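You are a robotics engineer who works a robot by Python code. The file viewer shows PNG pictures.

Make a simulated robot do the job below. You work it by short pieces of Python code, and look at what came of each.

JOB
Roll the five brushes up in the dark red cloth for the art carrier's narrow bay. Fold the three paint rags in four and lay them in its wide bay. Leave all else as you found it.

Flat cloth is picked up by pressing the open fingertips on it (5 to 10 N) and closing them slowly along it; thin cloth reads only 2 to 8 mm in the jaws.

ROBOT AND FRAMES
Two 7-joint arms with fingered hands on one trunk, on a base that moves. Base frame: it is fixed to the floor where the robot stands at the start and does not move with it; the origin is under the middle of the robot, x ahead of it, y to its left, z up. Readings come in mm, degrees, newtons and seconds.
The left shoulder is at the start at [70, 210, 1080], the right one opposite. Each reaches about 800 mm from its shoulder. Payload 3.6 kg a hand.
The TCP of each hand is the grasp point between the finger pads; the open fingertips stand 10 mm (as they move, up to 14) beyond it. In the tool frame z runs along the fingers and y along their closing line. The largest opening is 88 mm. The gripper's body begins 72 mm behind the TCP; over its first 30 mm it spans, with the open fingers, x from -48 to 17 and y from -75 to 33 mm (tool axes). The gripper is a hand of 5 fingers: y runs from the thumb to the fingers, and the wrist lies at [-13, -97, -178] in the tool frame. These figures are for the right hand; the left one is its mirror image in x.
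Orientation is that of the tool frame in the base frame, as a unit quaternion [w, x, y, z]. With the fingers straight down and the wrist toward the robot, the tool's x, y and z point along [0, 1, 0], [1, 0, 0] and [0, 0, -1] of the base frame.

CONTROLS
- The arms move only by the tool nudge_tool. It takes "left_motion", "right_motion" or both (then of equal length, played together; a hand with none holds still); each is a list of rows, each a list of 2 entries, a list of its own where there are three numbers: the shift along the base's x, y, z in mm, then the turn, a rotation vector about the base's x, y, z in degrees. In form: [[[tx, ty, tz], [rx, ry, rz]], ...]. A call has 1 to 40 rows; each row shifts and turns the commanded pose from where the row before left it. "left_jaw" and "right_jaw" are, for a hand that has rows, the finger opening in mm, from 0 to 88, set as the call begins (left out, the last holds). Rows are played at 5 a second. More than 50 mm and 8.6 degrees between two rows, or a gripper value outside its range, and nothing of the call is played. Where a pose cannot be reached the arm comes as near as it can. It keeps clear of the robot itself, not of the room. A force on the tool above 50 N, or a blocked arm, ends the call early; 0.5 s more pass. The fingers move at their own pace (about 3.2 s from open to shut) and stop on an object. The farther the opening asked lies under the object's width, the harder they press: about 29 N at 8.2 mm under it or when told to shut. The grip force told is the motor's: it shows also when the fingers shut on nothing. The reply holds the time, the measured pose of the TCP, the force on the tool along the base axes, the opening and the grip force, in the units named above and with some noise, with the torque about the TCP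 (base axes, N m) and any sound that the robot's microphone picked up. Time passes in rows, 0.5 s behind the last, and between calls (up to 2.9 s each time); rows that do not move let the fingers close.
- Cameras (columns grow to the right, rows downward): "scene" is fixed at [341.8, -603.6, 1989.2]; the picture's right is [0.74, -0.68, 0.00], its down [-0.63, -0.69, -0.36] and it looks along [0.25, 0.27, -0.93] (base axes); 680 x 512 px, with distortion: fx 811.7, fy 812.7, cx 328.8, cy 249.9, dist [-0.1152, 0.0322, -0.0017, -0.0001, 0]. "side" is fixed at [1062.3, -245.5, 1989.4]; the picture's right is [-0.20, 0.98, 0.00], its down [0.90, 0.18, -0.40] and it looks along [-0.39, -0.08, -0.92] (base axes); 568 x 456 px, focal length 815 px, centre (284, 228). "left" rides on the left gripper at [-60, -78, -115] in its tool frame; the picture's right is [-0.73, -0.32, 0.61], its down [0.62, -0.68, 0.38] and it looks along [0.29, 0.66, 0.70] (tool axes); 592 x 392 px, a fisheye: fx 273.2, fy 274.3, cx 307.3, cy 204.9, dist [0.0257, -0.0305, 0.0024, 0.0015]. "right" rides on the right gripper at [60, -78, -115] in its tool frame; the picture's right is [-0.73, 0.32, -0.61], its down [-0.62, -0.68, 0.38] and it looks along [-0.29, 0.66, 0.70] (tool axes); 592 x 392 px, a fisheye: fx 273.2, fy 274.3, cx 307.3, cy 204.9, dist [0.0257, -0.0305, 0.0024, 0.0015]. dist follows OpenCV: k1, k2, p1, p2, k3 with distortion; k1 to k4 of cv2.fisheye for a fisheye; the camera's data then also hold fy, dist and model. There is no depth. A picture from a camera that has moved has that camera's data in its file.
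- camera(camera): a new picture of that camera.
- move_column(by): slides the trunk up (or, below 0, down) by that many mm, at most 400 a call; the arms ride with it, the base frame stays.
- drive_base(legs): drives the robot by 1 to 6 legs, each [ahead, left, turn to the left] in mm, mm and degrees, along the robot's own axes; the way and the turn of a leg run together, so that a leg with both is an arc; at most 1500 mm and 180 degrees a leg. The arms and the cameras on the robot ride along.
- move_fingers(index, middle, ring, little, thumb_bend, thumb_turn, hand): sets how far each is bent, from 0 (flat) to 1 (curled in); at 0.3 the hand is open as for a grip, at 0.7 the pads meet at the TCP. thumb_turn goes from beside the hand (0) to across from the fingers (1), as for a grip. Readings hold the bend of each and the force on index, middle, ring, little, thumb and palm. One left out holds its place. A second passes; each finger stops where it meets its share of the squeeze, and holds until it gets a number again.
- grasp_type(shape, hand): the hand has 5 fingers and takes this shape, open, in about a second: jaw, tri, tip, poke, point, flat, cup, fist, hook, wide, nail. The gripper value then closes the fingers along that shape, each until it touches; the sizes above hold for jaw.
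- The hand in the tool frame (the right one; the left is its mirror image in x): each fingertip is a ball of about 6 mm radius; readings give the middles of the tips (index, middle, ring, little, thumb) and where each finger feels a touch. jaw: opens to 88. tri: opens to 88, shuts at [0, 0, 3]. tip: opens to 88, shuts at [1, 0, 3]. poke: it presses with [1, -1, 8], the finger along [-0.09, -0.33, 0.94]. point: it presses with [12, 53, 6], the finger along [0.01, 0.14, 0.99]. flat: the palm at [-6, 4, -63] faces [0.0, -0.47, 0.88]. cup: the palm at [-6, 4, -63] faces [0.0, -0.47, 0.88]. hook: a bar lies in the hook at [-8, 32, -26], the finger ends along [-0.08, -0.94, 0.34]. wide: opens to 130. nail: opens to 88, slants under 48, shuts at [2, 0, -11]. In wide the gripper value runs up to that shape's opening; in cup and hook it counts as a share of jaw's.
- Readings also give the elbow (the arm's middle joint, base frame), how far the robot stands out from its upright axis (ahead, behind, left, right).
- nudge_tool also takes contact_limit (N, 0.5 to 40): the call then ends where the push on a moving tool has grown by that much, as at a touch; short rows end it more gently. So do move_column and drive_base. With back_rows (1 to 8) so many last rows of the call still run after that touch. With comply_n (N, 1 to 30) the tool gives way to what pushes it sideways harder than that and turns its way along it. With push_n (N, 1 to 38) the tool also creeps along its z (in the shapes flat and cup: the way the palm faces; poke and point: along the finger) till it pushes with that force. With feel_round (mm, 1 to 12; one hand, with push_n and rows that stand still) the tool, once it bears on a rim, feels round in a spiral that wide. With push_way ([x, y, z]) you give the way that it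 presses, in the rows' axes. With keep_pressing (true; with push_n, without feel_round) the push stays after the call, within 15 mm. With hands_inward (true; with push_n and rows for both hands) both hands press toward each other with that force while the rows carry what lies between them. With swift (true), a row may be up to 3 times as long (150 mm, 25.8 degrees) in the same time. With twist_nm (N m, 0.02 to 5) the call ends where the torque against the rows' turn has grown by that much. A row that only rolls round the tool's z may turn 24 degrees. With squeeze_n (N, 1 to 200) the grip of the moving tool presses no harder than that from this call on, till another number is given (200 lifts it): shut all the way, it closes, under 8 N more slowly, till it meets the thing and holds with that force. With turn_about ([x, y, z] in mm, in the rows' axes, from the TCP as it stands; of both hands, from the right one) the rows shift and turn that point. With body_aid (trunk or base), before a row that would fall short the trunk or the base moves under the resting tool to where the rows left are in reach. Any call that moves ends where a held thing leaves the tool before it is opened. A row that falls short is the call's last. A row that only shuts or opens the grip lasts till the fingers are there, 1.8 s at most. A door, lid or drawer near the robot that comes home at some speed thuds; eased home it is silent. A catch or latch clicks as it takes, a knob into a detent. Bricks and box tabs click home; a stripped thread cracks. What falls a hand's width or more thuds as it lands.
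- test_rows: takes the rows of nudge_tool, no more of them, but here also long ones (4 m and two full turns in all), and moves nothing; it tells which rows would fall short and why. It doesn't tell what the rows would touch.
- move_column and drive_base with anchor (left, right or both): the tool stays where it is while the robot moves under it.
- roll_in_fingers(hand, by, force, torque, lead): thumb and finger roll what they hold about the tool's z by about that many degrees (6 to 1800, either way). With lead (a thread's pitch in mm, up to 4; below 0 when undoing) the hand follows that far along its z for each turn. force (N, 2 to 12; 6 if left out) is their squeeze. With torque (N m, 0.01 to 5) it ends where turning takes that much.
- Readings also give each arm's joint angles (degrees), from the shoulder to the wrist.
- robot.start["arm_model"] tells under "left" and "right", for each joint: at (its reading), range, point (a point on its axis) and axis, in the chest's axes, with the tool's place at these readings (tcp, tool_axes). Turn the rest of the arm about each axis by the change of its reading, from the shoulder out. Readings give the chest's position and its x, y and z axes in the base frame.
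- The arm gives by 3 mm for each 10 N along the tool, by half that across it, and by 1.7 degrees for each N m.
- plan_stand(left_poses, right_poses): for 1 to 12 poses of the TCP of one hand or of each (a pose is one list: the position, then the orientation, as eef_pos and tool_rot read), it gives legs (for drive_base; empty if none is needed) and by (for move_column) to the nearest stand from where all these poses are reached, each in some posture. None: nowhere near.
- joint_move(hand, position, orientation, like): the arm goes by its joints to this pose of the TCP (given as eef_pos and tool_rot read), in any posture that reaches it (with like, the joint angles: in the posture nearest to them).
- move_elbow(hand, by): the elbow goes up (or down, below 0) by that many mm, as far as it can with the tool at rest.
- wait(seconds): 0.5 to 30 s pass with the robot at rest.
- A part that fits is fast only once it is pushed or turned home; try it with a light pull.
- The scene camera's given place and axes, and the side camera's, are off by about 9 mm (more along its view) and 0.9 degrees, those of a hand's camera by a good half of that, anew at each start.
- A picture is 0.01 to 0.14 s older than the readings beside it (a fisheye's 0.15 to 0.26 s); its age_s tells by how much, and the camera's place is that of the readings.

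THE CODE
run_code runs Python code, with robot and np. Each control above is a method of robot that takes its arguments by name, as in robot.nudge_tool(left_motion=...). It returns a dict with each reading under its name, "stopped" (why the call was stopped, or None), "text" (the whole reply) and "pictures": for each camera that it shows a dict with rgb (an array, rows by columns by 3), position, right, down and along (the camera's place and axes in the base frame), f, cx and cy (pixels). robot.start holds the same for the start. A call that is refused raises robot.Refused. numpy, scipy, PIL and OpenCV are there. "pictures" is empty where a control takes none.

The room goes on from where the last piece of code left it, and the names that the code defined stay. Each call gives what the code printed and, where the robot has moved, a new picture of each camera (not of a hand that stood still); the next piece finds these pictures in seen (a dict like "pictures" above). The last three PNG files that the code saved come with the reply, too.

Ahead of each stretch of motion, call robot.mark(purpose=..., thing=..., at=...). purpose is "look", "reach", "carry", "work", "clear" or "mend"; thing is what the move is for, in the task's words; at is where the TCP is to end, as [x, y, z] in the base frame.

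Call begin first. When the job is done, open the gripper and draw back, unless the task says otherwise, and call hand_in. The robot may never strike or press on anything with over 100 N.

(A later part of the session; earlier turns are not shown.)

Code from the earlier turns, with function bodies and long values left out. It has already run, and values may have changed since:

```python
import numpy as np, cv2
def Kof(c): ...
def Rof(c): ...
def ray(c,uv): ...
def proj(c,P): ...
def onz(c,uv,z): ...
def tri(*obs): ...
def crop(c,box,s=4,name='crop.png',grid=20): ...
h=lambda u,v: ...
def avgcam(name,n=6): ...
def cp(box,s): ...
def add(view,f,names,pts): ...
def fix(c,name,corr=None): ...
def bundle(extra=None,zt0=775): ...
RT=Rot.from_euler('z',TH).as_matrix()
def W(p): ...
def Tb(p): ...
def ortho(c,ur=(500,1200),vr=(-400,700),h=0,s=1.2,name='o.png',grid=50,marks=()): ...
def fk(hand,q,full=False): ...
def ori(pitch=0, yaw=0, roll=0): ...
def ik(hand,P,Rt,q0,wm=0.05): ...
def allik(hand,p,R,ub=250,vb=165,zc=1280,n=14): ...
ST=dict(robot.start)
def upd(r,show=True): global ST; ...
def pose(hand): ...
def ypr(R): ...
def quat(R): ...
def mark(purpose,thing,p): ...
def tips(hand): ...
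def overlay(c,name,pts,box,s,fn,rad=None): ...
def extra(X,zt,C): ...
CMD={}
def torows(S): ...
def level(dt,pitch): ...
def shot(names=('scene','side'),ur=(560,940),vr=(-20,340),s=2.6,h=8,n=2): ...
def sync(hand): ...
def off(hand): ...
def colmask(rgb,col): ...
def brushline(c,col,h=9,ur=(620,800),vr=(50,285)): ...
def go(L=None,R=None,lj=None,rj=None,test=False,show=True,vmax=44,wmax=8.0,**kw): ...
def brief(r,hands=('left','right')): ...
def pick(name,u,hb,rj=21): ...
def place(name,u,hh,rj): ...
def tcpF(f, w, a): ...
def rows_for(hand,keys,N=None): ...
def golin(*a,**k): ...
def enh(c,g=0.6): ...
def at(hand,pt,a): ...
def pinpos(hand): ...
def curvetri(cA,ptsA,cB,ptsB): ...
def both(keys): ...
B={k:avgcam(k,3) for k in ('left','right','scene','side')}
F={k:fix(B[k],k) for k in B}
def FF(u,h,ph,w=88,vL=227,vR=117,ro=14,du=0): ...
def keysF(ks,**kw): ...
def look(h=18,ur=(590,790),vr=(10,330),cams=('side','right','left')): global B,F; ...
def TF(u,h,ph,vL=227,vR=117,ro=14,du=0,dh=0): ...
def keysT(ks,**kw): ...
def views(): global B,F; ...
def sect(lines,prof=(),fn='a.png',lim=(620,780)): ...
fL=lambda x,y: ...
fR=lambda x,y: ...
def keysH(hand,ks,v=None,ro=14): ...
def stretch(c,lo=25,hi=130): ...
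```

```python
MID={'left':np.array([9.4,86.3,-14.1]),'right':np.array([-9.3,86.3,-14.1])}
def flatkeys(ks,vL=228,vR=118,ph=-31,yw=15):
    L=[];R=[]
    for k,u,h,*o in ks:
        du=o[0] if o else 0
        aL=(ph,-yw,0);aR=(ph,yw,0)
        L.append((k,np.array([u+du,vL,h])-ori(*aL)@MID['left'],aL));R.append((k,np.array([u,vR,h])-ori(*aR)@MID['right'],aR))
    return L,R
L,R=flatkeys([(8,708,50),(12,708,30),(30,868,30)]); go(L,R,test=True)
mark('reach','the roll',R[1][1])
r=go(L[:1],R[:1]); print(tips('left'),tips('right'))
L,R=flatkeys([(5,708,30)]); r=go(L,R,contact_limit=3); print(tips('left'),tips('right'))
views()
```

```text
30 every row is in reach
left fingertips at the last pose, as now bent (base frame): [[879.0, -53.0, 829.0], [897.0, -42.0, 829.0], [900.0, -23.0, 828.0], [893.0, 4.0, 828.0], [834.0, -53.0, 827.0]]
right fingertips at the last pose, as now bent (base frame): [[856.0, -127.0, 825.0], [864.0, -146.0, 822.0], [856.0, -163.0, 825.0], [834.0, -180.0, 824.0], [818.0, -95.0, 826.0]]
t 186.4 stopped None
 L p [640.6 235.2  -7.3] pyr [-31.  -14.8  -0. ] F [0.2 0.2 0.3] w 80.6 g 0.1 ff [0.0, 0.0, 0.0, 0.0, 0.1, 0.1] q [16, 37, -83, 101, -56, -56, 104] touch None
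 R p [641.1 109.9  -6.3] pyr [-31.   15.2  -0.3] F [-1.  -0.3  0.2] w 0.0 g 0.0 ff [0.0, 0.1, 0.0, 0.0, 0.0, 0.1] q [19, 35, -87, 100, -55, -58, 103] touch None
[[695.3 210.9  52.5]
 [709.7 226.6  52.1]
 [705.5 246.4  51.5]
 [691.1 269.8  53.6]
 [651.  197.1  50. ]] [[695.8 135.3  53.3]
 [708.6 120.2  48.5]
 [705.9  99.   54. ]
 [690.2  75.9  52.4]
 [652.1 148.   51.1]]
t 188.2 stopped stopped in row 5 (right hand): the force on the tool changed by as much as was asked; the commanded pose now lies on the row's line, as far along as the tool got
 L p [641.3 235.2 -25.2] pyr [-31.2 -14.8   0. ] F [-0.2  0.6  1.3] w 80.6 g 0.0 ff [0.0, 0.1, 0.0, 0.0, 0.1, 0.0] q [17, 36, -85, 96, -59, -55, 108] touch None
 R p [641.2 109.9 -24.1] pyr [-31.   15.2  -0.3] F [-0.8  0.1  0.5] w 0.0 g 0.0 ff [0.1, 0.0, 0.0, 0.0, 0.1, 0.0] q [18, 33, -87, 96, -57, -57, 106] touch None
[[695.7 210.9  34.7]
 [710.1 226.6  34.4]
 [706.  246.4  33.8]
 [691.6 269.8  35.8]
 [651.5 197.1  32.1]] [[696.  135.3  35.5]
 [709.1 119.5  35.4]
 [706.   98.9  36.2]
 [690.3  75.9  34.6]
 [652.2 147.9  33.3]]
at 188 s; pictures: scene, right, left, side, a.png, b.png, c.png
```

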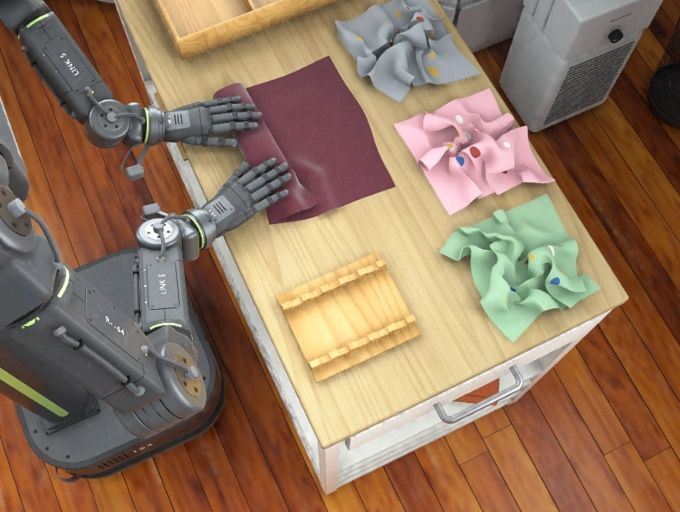

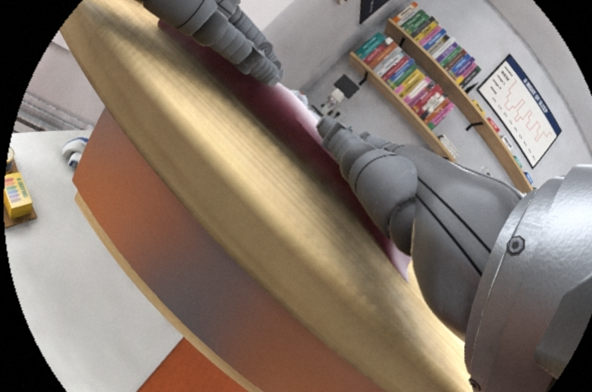

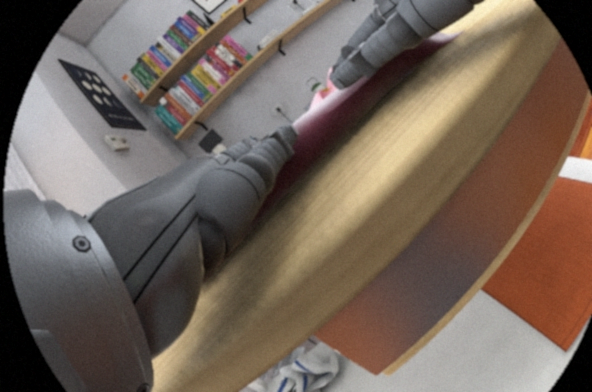

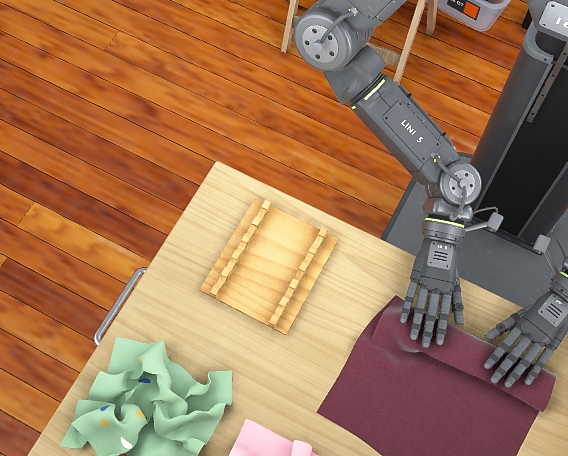

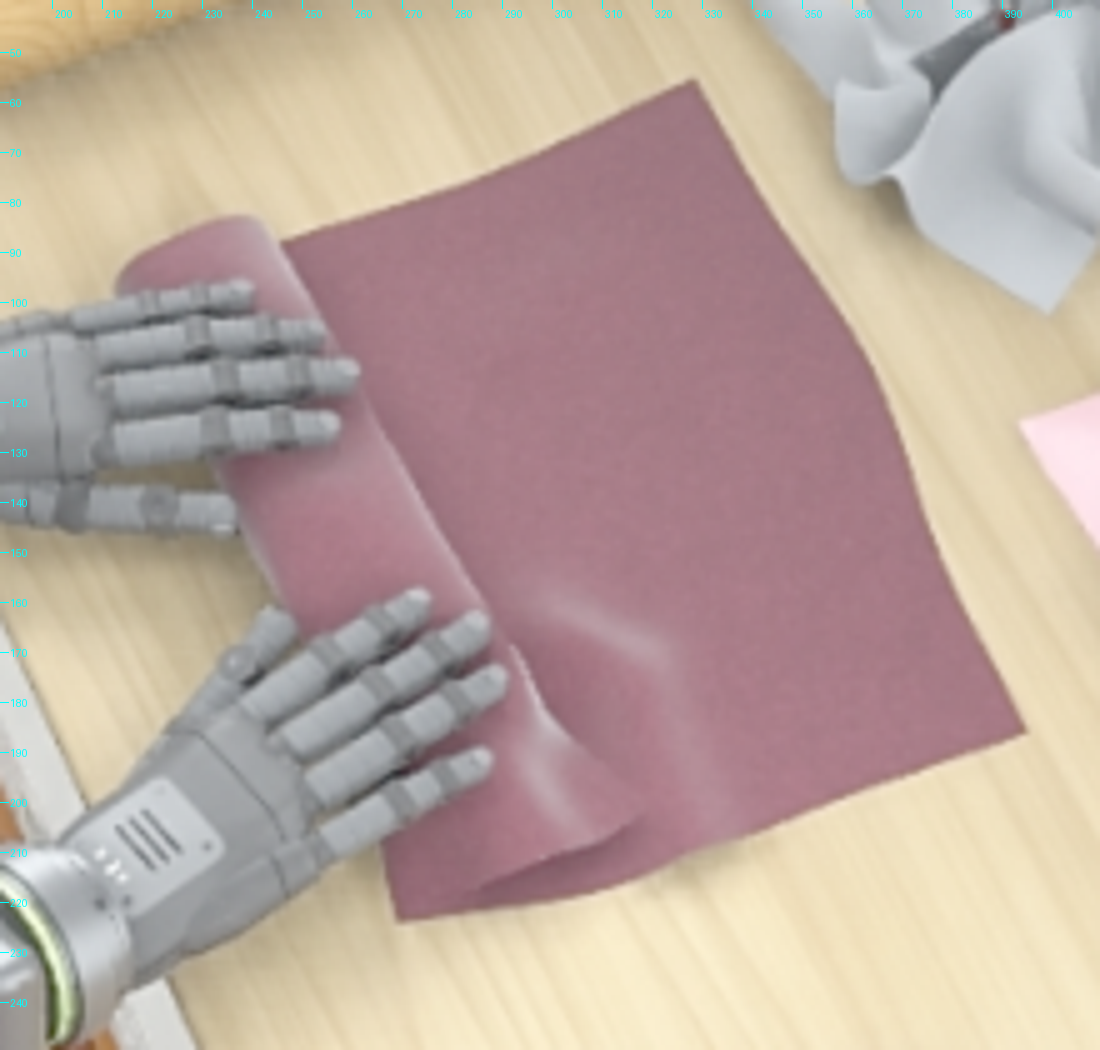

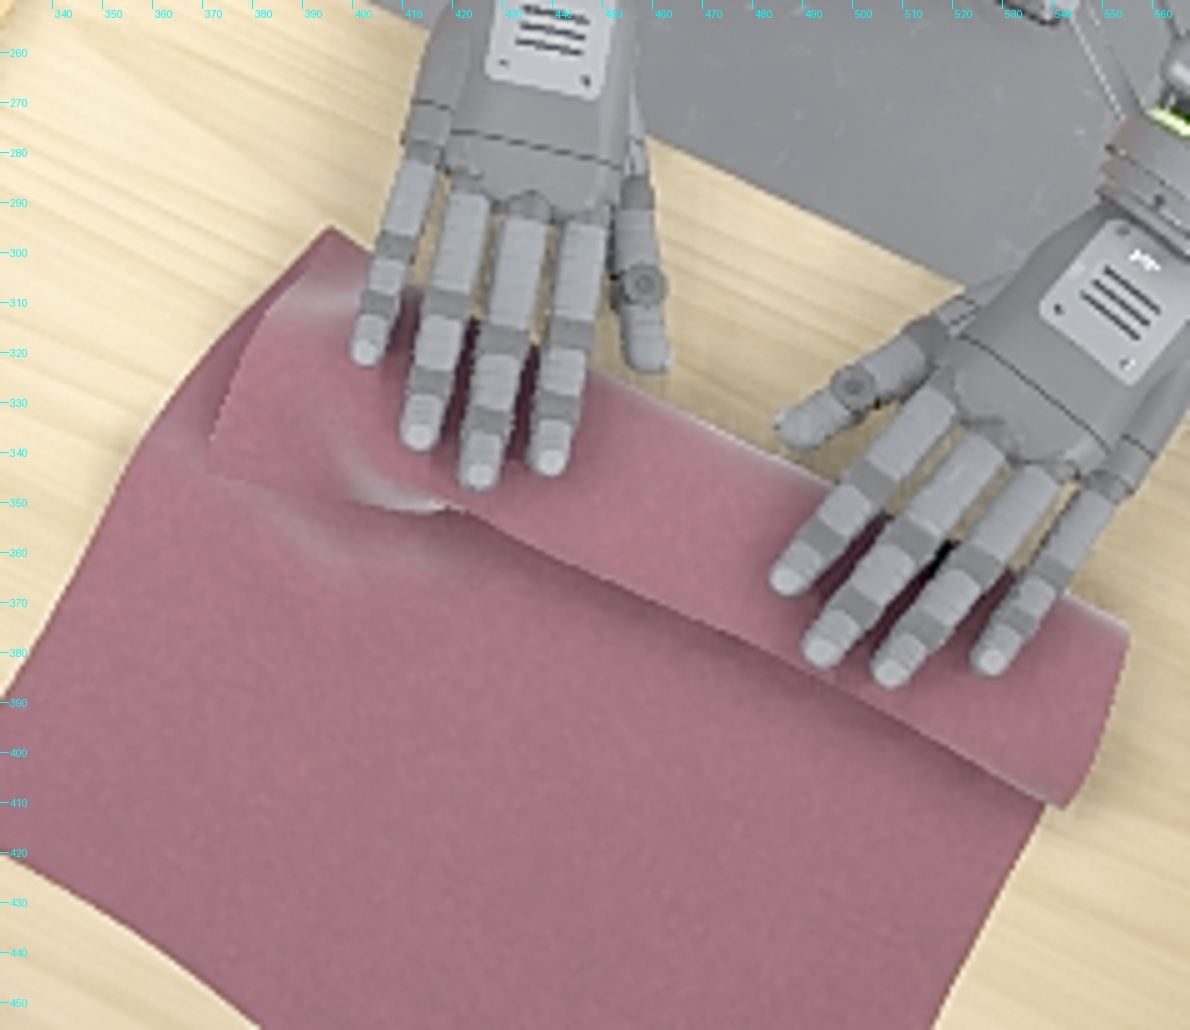

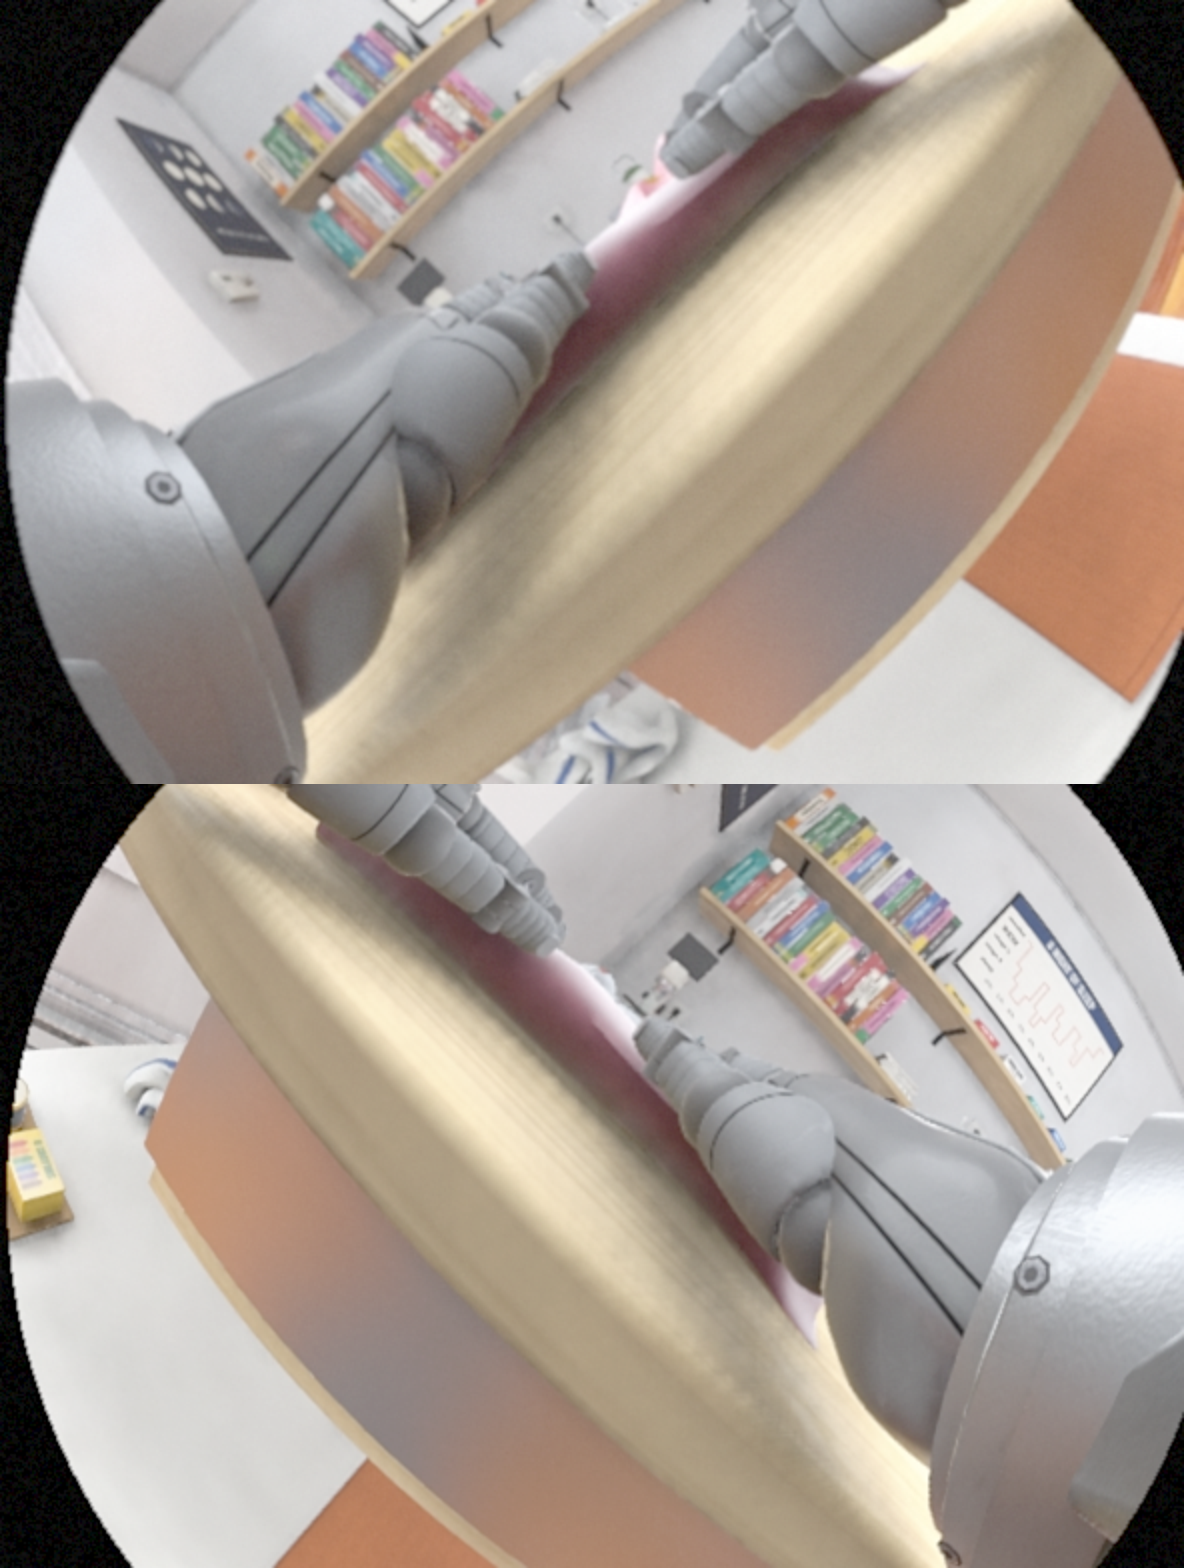

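```python
print(pose('left'), pose('right'))
```

```text
(array([641.3, 235.2, -25.2]), array([[ 0.3,  0.8,  0.5],
       [ 1. , -0.2, -0.1],
       [ 0. ,  0.5, -0.9]])) (array([641.2, 109.9, -24.1]), array([[-0.3,  0.8,  0.5],
       [ 1. ,  0.2,  0.1],
       [-0. ,  0.5, -0.9]]))
at 188 s; pictures: none, as the robot has not moved
```

```python
views()
print(tips('left').round(1)); print(tips('right').round(1)); print(ST['left_contact_force'],ST['right_contact_force'])
print(MID)
```

```text
[[695.7 210.9  34.7]
 [710.1 226.6  34.4]
 [706.  246.4  33.8]
 [691.6 269.8  35.8]
 [651.5 197.1  32.1]]
[[696.  135.3  35.5]
 [709.1 119.5  35.4]
 [706.   98.9  36.2]
 [690.3  75.9  34.6]
 [652.2 147.9  33.3]]
[0.0, 0.6, 1.3] [-0.7, 0.3, 0.5]
{'left': array([  9.4,  86.3, -14.1]), 'right': array([ -9.3,  86.3, -14.1])}
at 188 s; pictures: a.png, b.png, c.png
```

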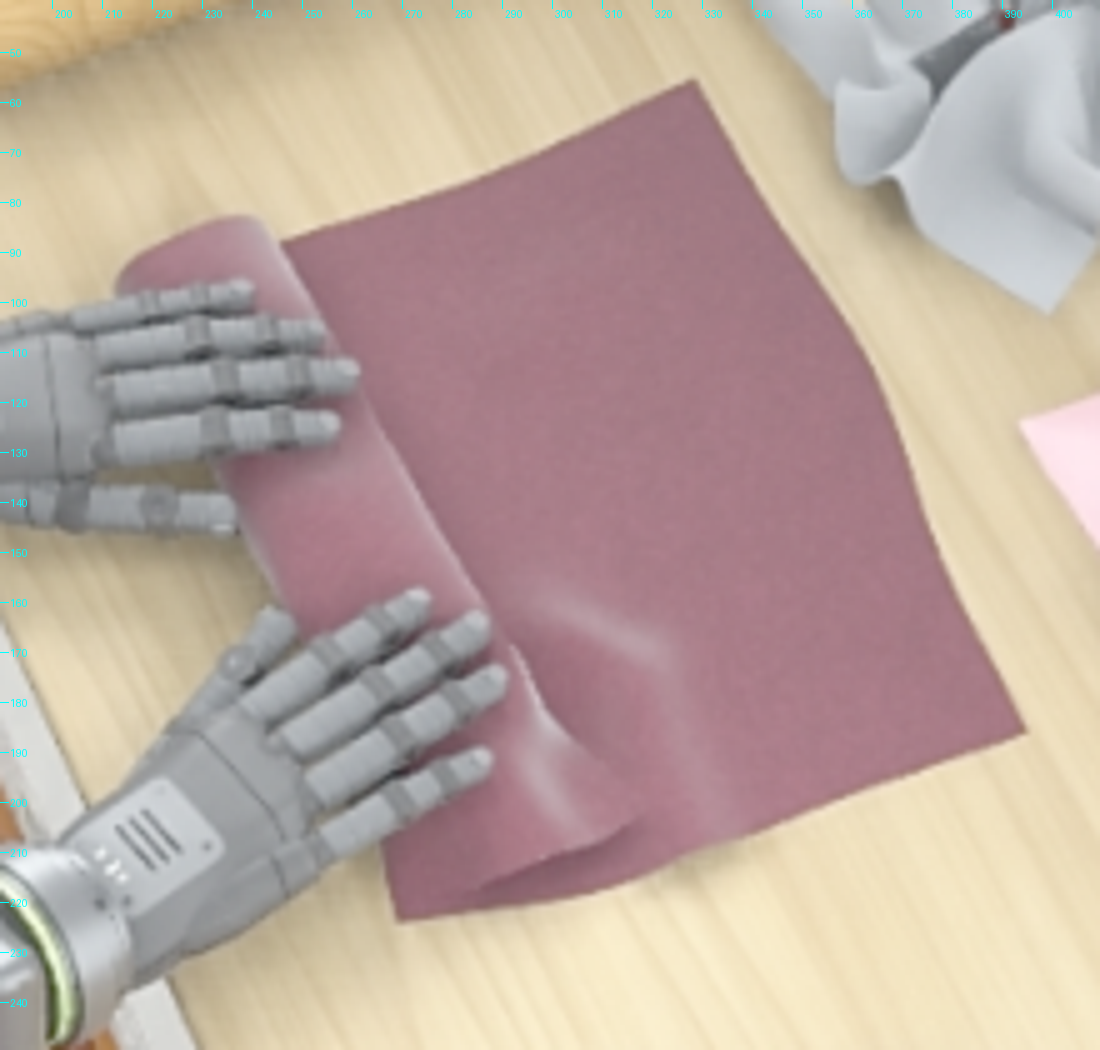

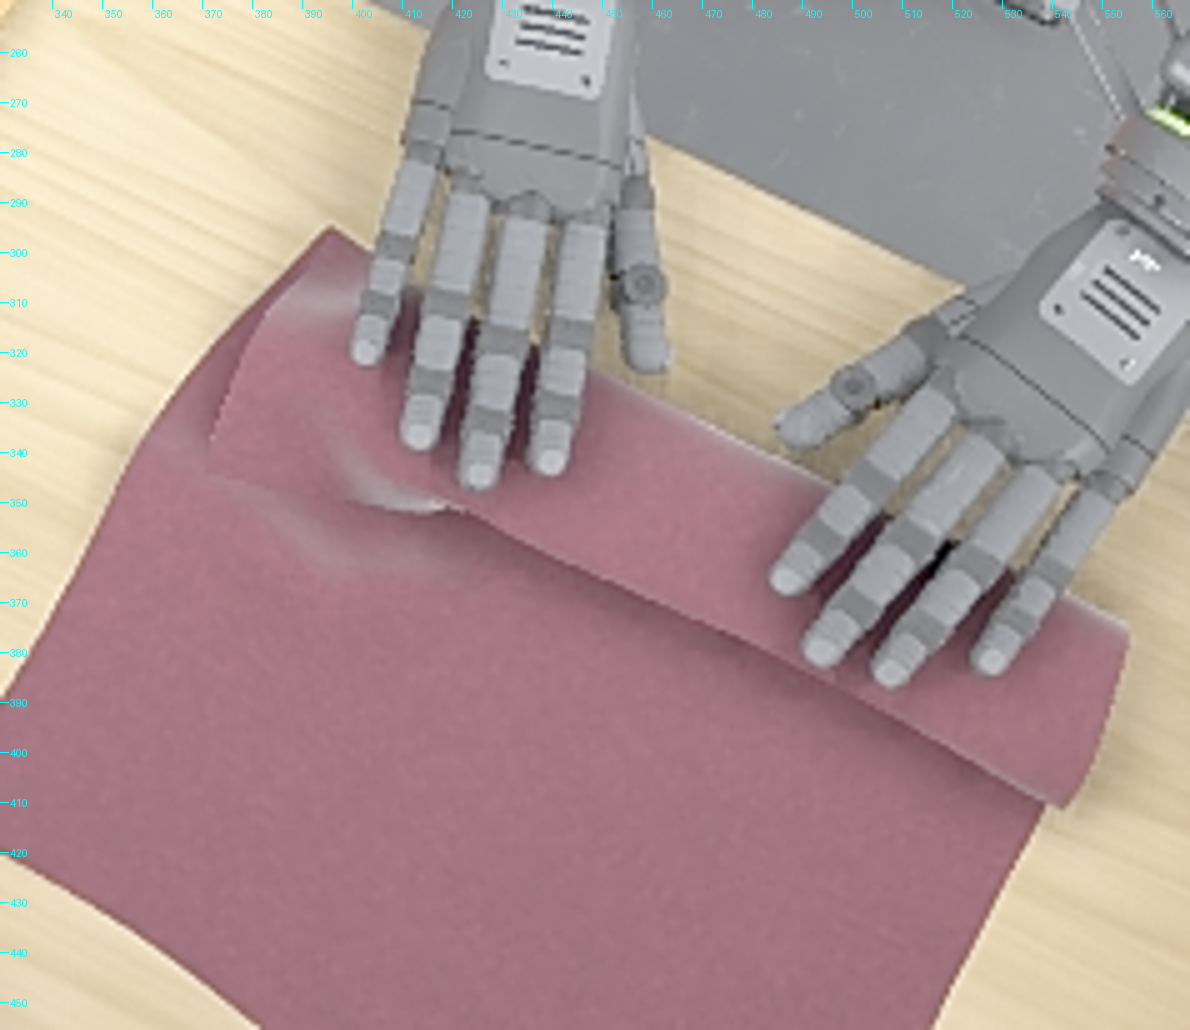

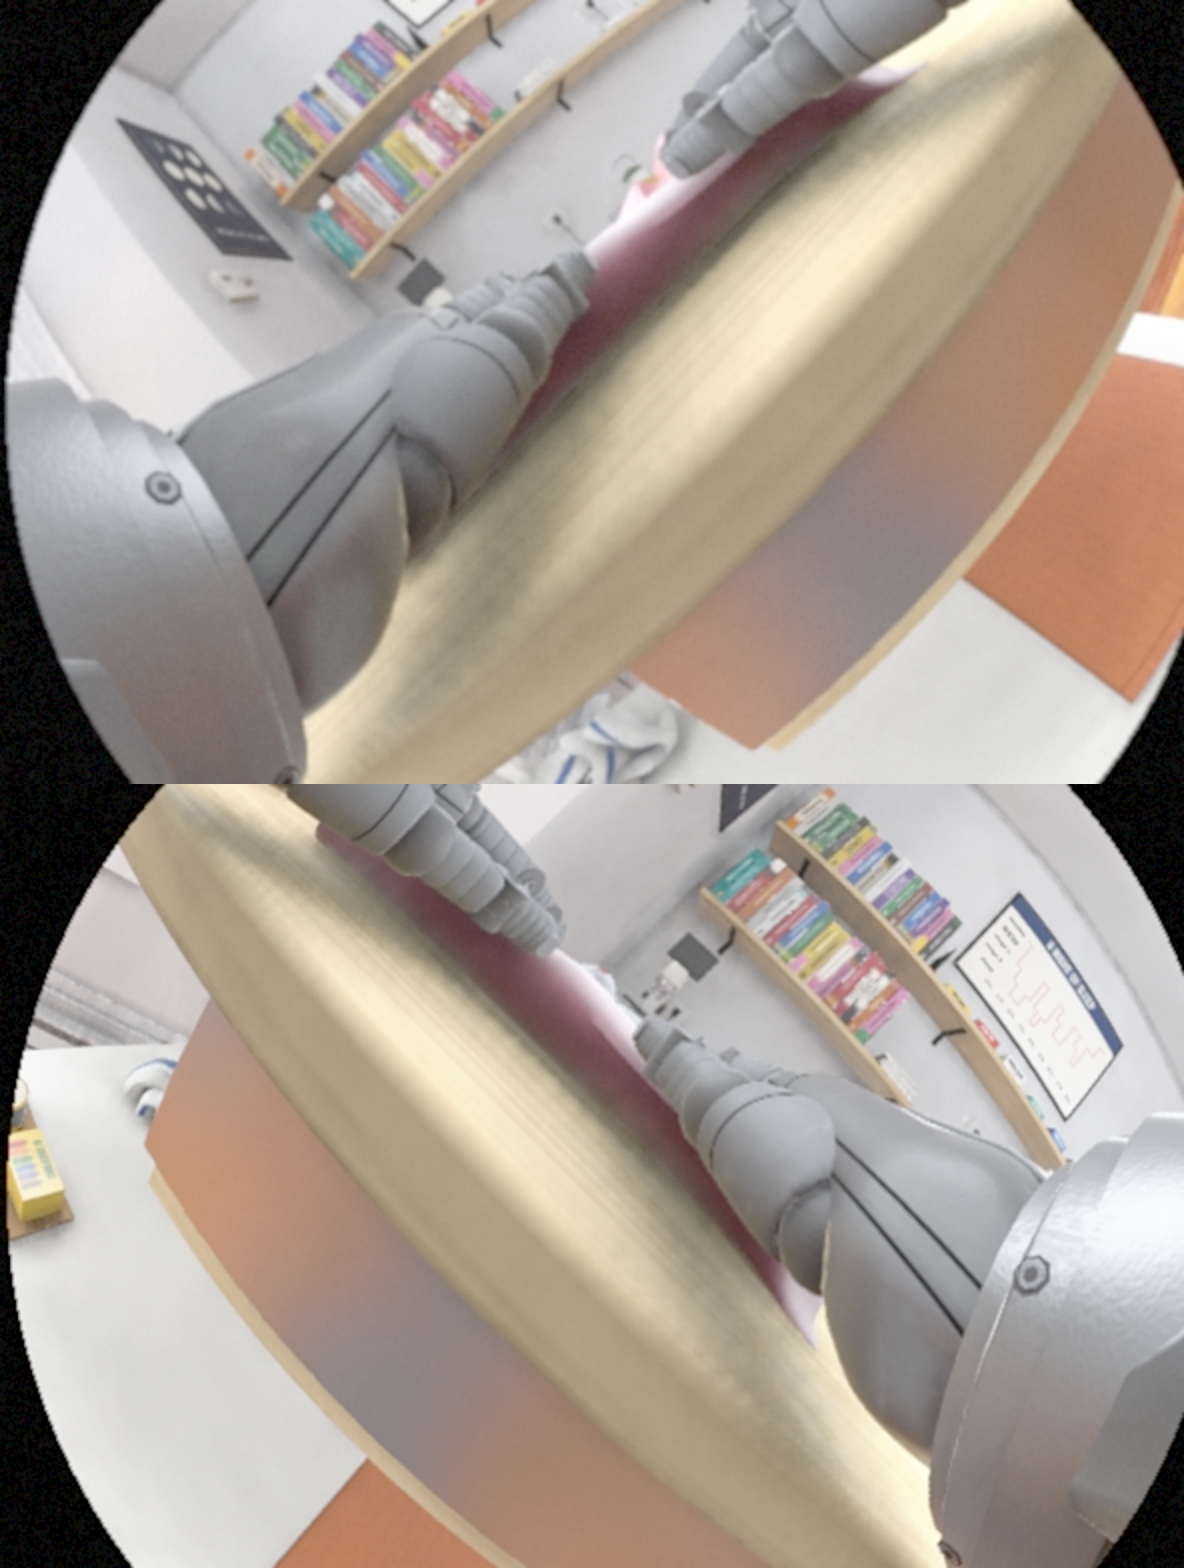

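```python
L,R=flatkeys([(3,735,34.0),(7,780,33.8)])
mark('work','roll the brushes up in the dark red cloth',L[-1][1])
r=go(L,R)
views()
print(tips('left').round(1)); print(tips('right').round(1))
```

```text
t 190.3 stopped None
 L p [712.  236.8 -22.7] pyr [-31.  -15.2  -0.1] F [-0.2  0.   0.8] w 0.0 g 0.1 ff [0.0, 0.1, 0.1, 0.0, 0.1, 0.0] q [23, 33, -81, 88, -54, -46, 107] touch None
 R p [712.6 110.  -22.6] pyr [-30.9  14.8   0.6] F [-1.7 -0.4  0.5] w 0.0 g 0.0 ff [0.0, 0.1, 0.1, 0.0, 0.0, 0.0] q [25, 30, -84, 87, -52, -48, 107] touch None
[[766.  211.3  37.5]
 [780.9 227.7  36.7]
 [776.9 247.6  36.1]
 [762.7 271.1  38.1]
 [722.1 198.7  34.7]]
[[767.6 134.7  37.1]
 [781.2 117.7  33. ]
 [777.7  98.4  37.2]
 [762.   75.3  35.5]
 [723.8 147.4  35.3]]
at 191 s; pictures: scene, right, left, side, a.png, b.png, c.png
```

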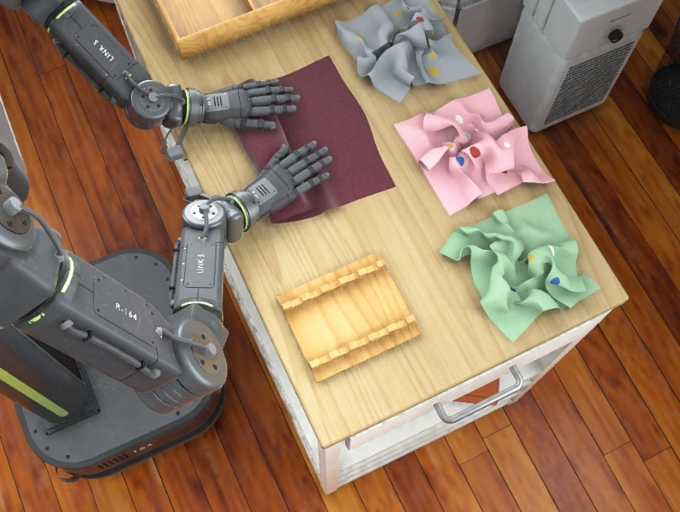

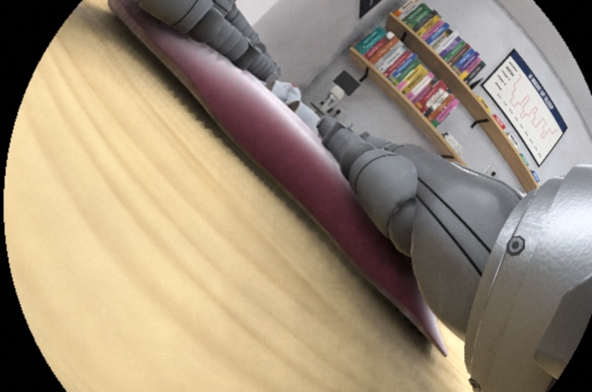

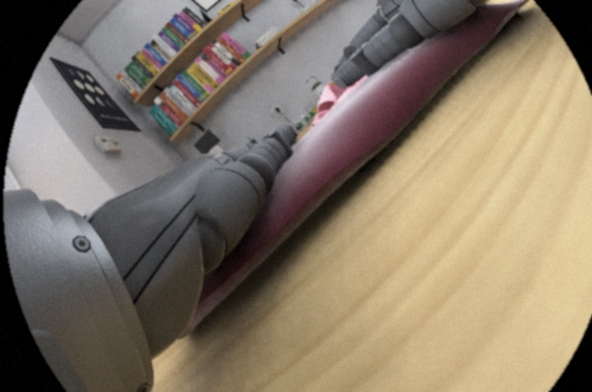

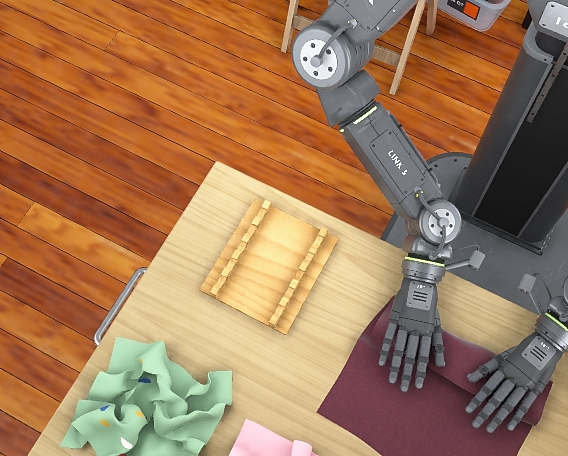

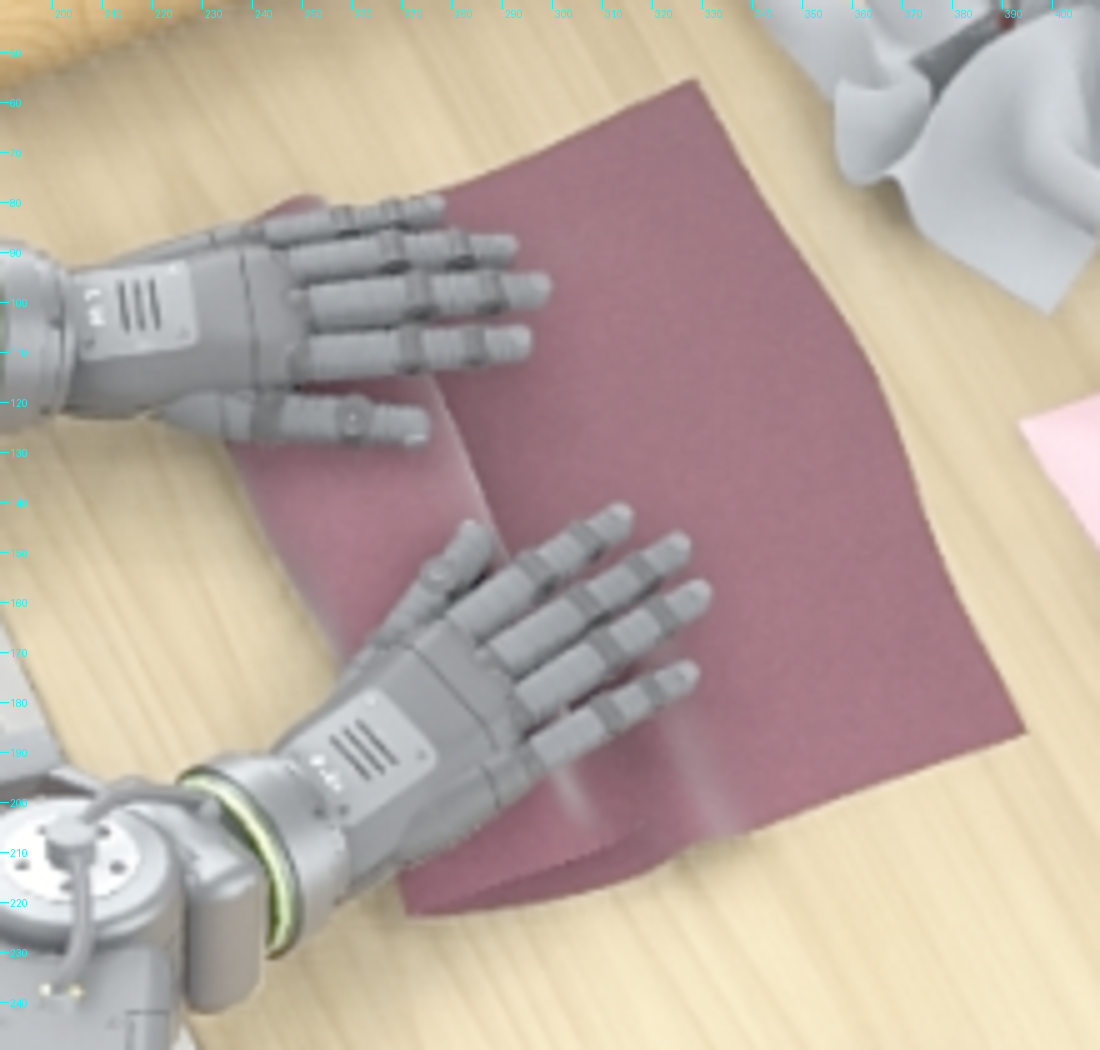

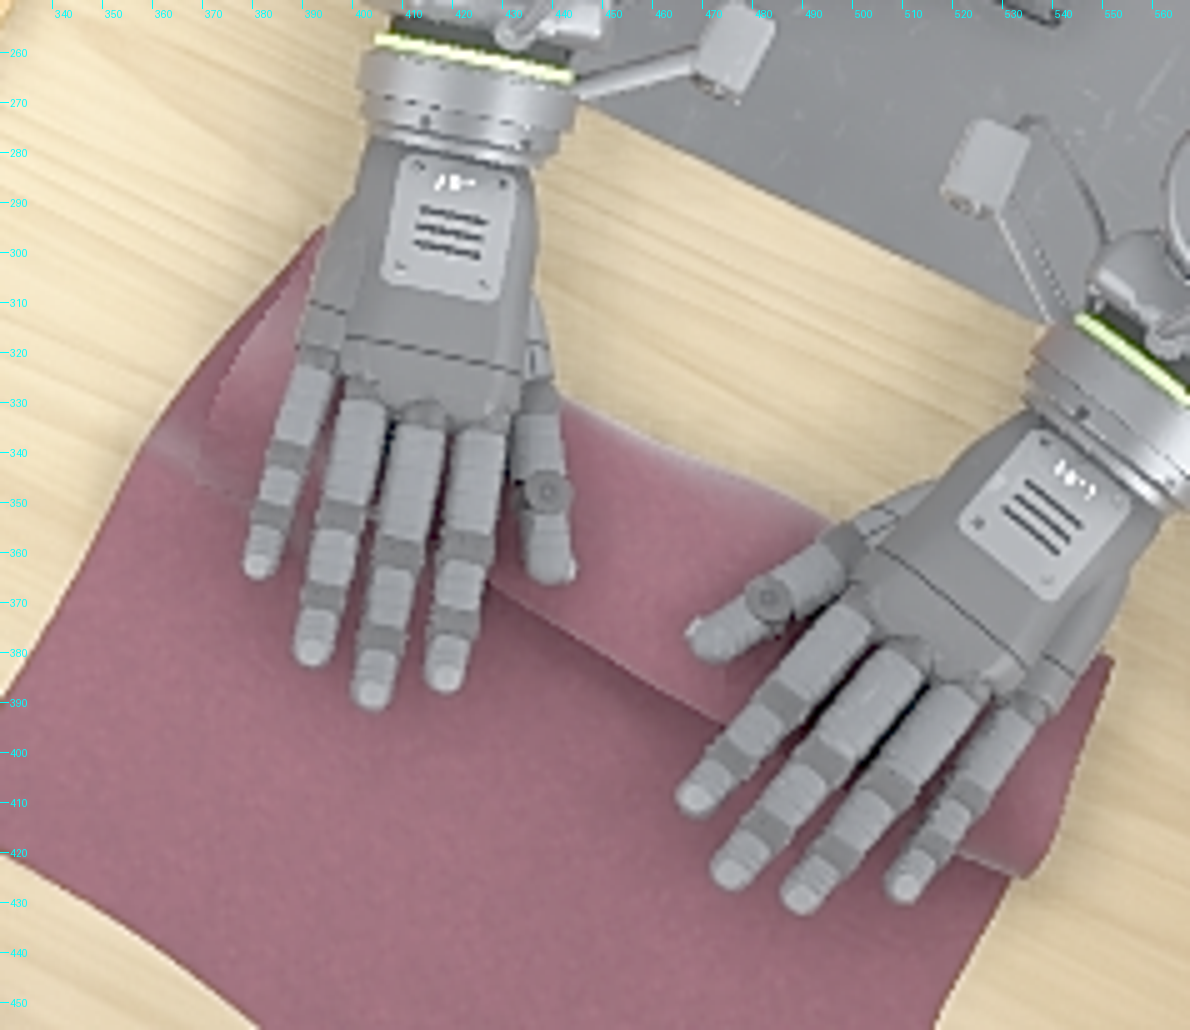

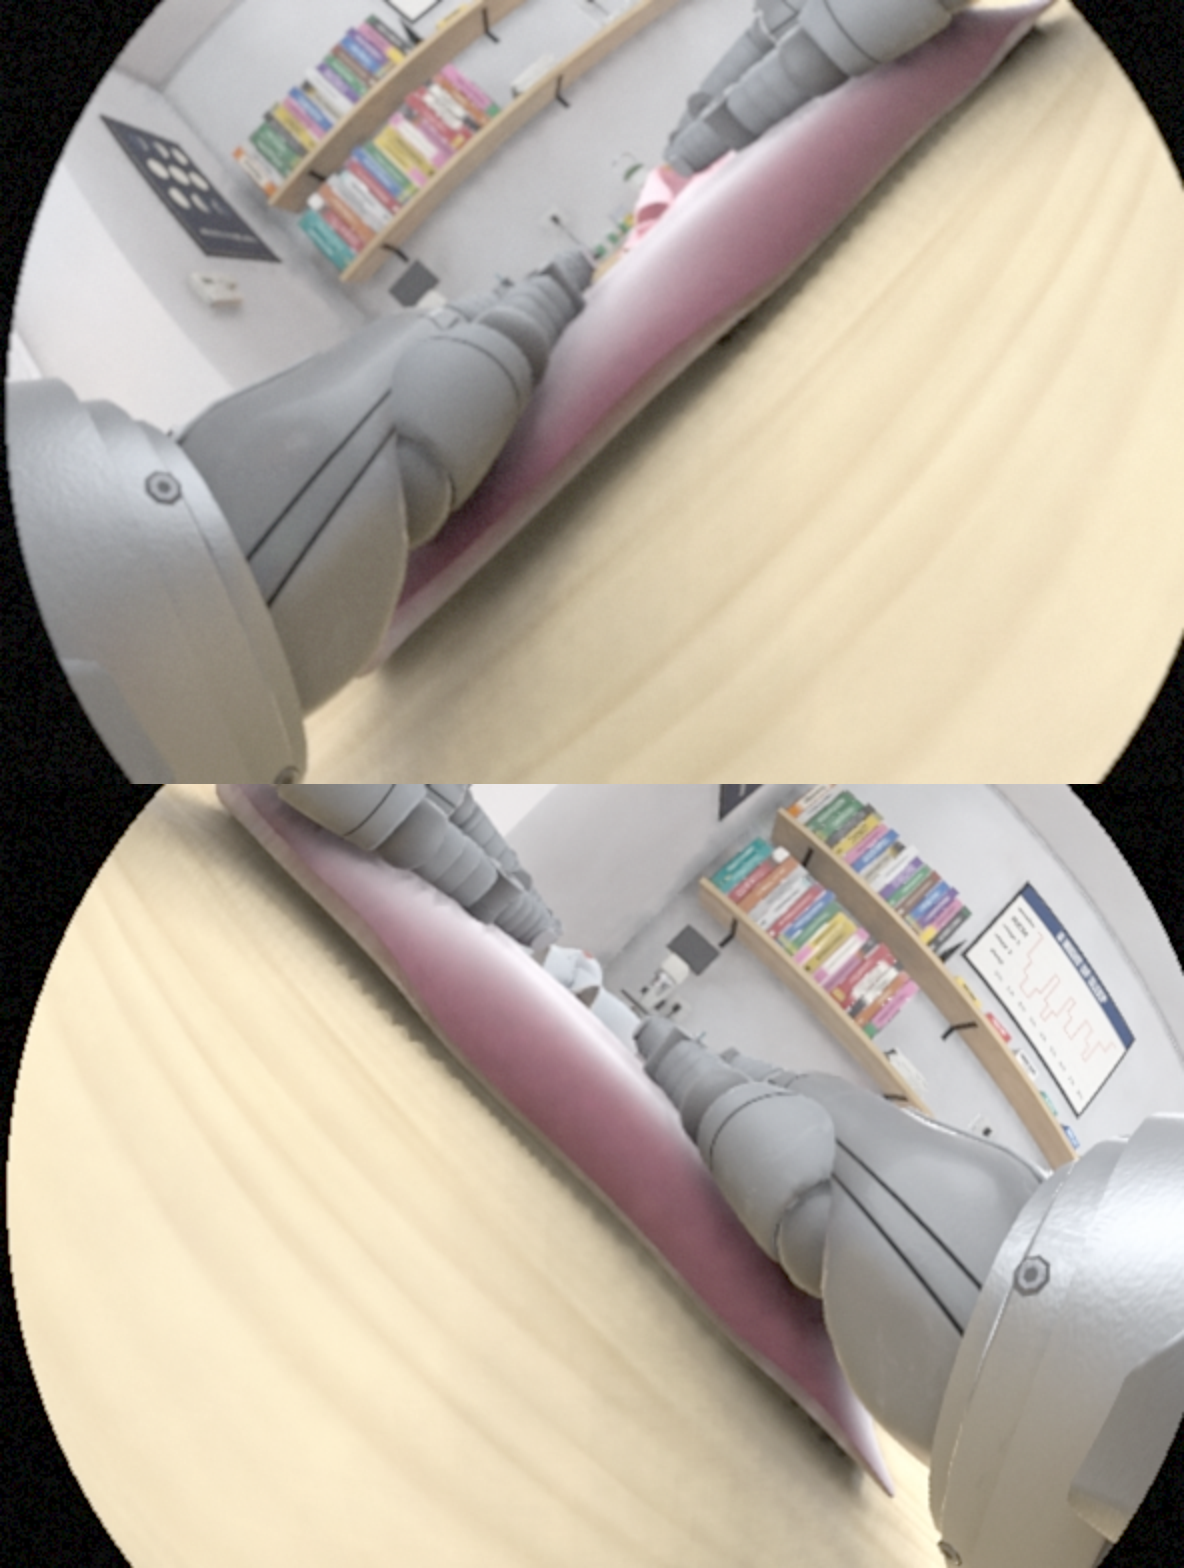

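```python
ortho(enh(F['scene'],.6),(600,900),(0,330),15,3,'a.png',25)
ortho(enh(F['side'],.6),(600,900),(0,330),15,3,'b.png',25)
print(ST['left_fingertips'],ST['right_fingertips'])
print({k:ST[k] for k in ST if 'bend' in k or 'finger' in k})
print(CMD)
```

```text
[[-10.5, 81.5, -21.2], [9.3, 89.7, -15.4], [27.4, 81.6, -19.6], [46.3, 65.6, -31.6], [-34.2, 46.5, -38.9]] [[10.1, 81.7, -20.5], [-9.9, 87.1, -12.7], [-27.6, 82.2, -20.8], [-45.8, 63.2, -30.3], [33.7, 47.2, -38.8]]
{'left_bend': [0.0, 0.0, 0.0, 0.0, 0.7, 0.0], 'left_finger forces': [0.0, 0.1, 0.1, 0.0, 0.1, 0.0], 'left_fingertips': [[-10.5, 81.5, -21.2], [9.3, 89.7, -15.4], [27.4, 81.6, -19.6], [46.3, 65.6, -31.6], [-34.2, 46.5, -38.9]], 'right_bend': [0.0, 0.0, 0.0, 0.0, 0.7, 0.0], 'right_finger forces': [0.0, 0.1, 0.1, 0.0, 0.0, 0.0], 'right_fingertips': [[10.1, 81.7, -20.5], [-9.9, 87.1, -12.7], [-27.6, 82.2, -20.8], [-45.8, 63.2, -30.3], [33.7, 47.2, -38.8]]}
{'left': (array([713.1, 236.2, -22.7]), array([-31., -15.,   0.])), 'right': (array([713.2, 109.7, -22.7]), array([-31.,  15.,   0.]))}
at 191 s; pictures: a.png, b.png
```

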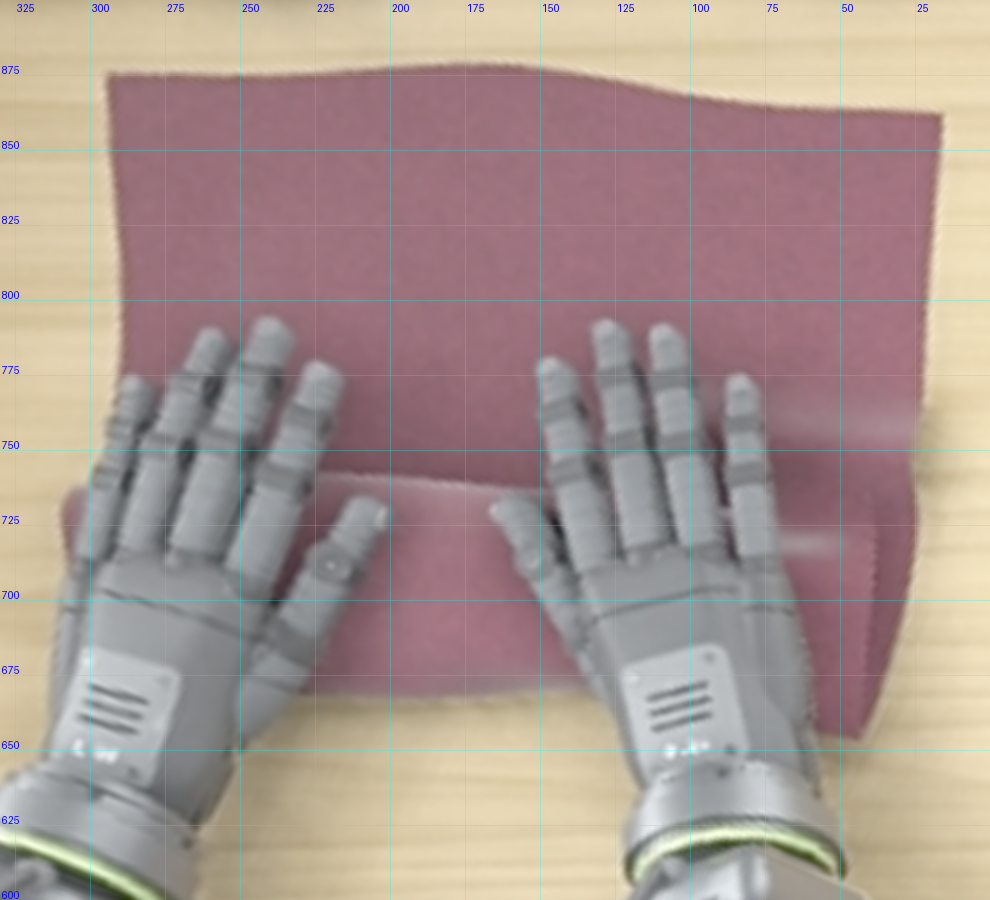

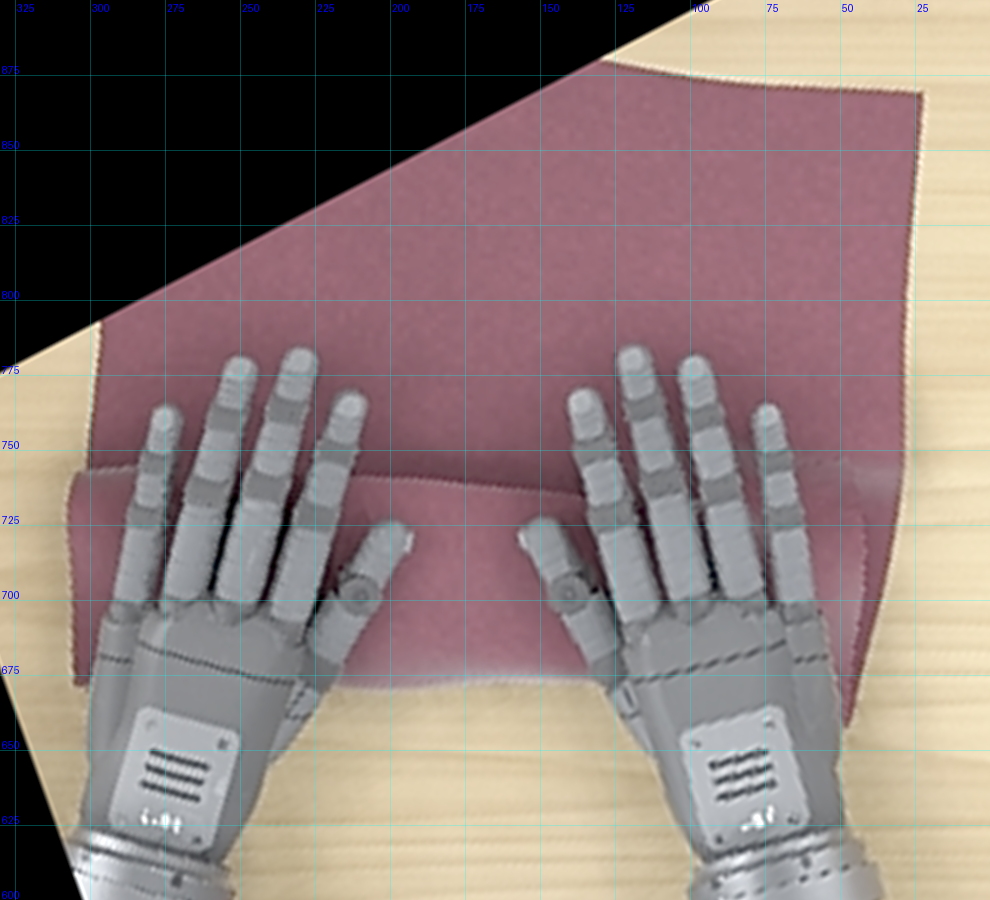

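```python
for k in ('left','right'): print(k,Tb(F[k]['position']))
```

```text
left [575.9 211.3  37.3]
right [573.  131.8  34.5]
at 191 s; pictures: none, as the robot has not moved
```

```python
def atu(c,uv,u):
    o=Tb(c['position']); d=ray(c,uv)@RT; t=(u-o[0])/d[:,0]; return o+t[:,None]*d
print(atu(F['right'],[(270,88),(285,100),(300,113),(315,127),(330,145),(245,66)],708).round(1))
print(atu(F['left'],[(295,148),(310,122),(335,100),(365,78),(400,58)],708).round(1))
# rear crease
print(atu(F['right'],[(205,105),(250,160),(310,222),(380,285),(150,45)],673).round(1))
print(atu(F['left'],[(205,320),(270,235),(350,165),(430,100),(500,30)],673).round(1))
crop(enh(B['right'],.6),(100,0,460,380),3,'a.png'); crop(enh(B['left'],.6),(170,0,540,360),3,'b.png')
crop(enh(B['scene'],.5),(255,170,345,235),10,'c.png',10)
```

```text
[[708.  181.6  28.3]
 [708.  171.2  29. ]
 [708.  160.9  29.4]
 [708.  150.6  29.5]
 [708.  139.1  28.3]
 [708.  200.8  28.2]]
[[708.  200.1  26.8]
 [708.  186.   30.7]
 [708.  169.1  30.2]
 [708.  148.7  28.2]
 [708.  123.7  23.7]]
[[673.  185.6   7.4]
 [673.  155.5   4.5]
 [673.  122.2   3.9]
 [673.   83.6   5.7]
 [673.  232.8   9.1]]
[[673.  279.1   7.8]
 [673.  232.   13.6]
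 [673.  192.7  10.9]
 [673.  148.1   6.2]
 [673.   77.3   4.6]]
at 191 s; pictures: a.png, b.png, c.png
```

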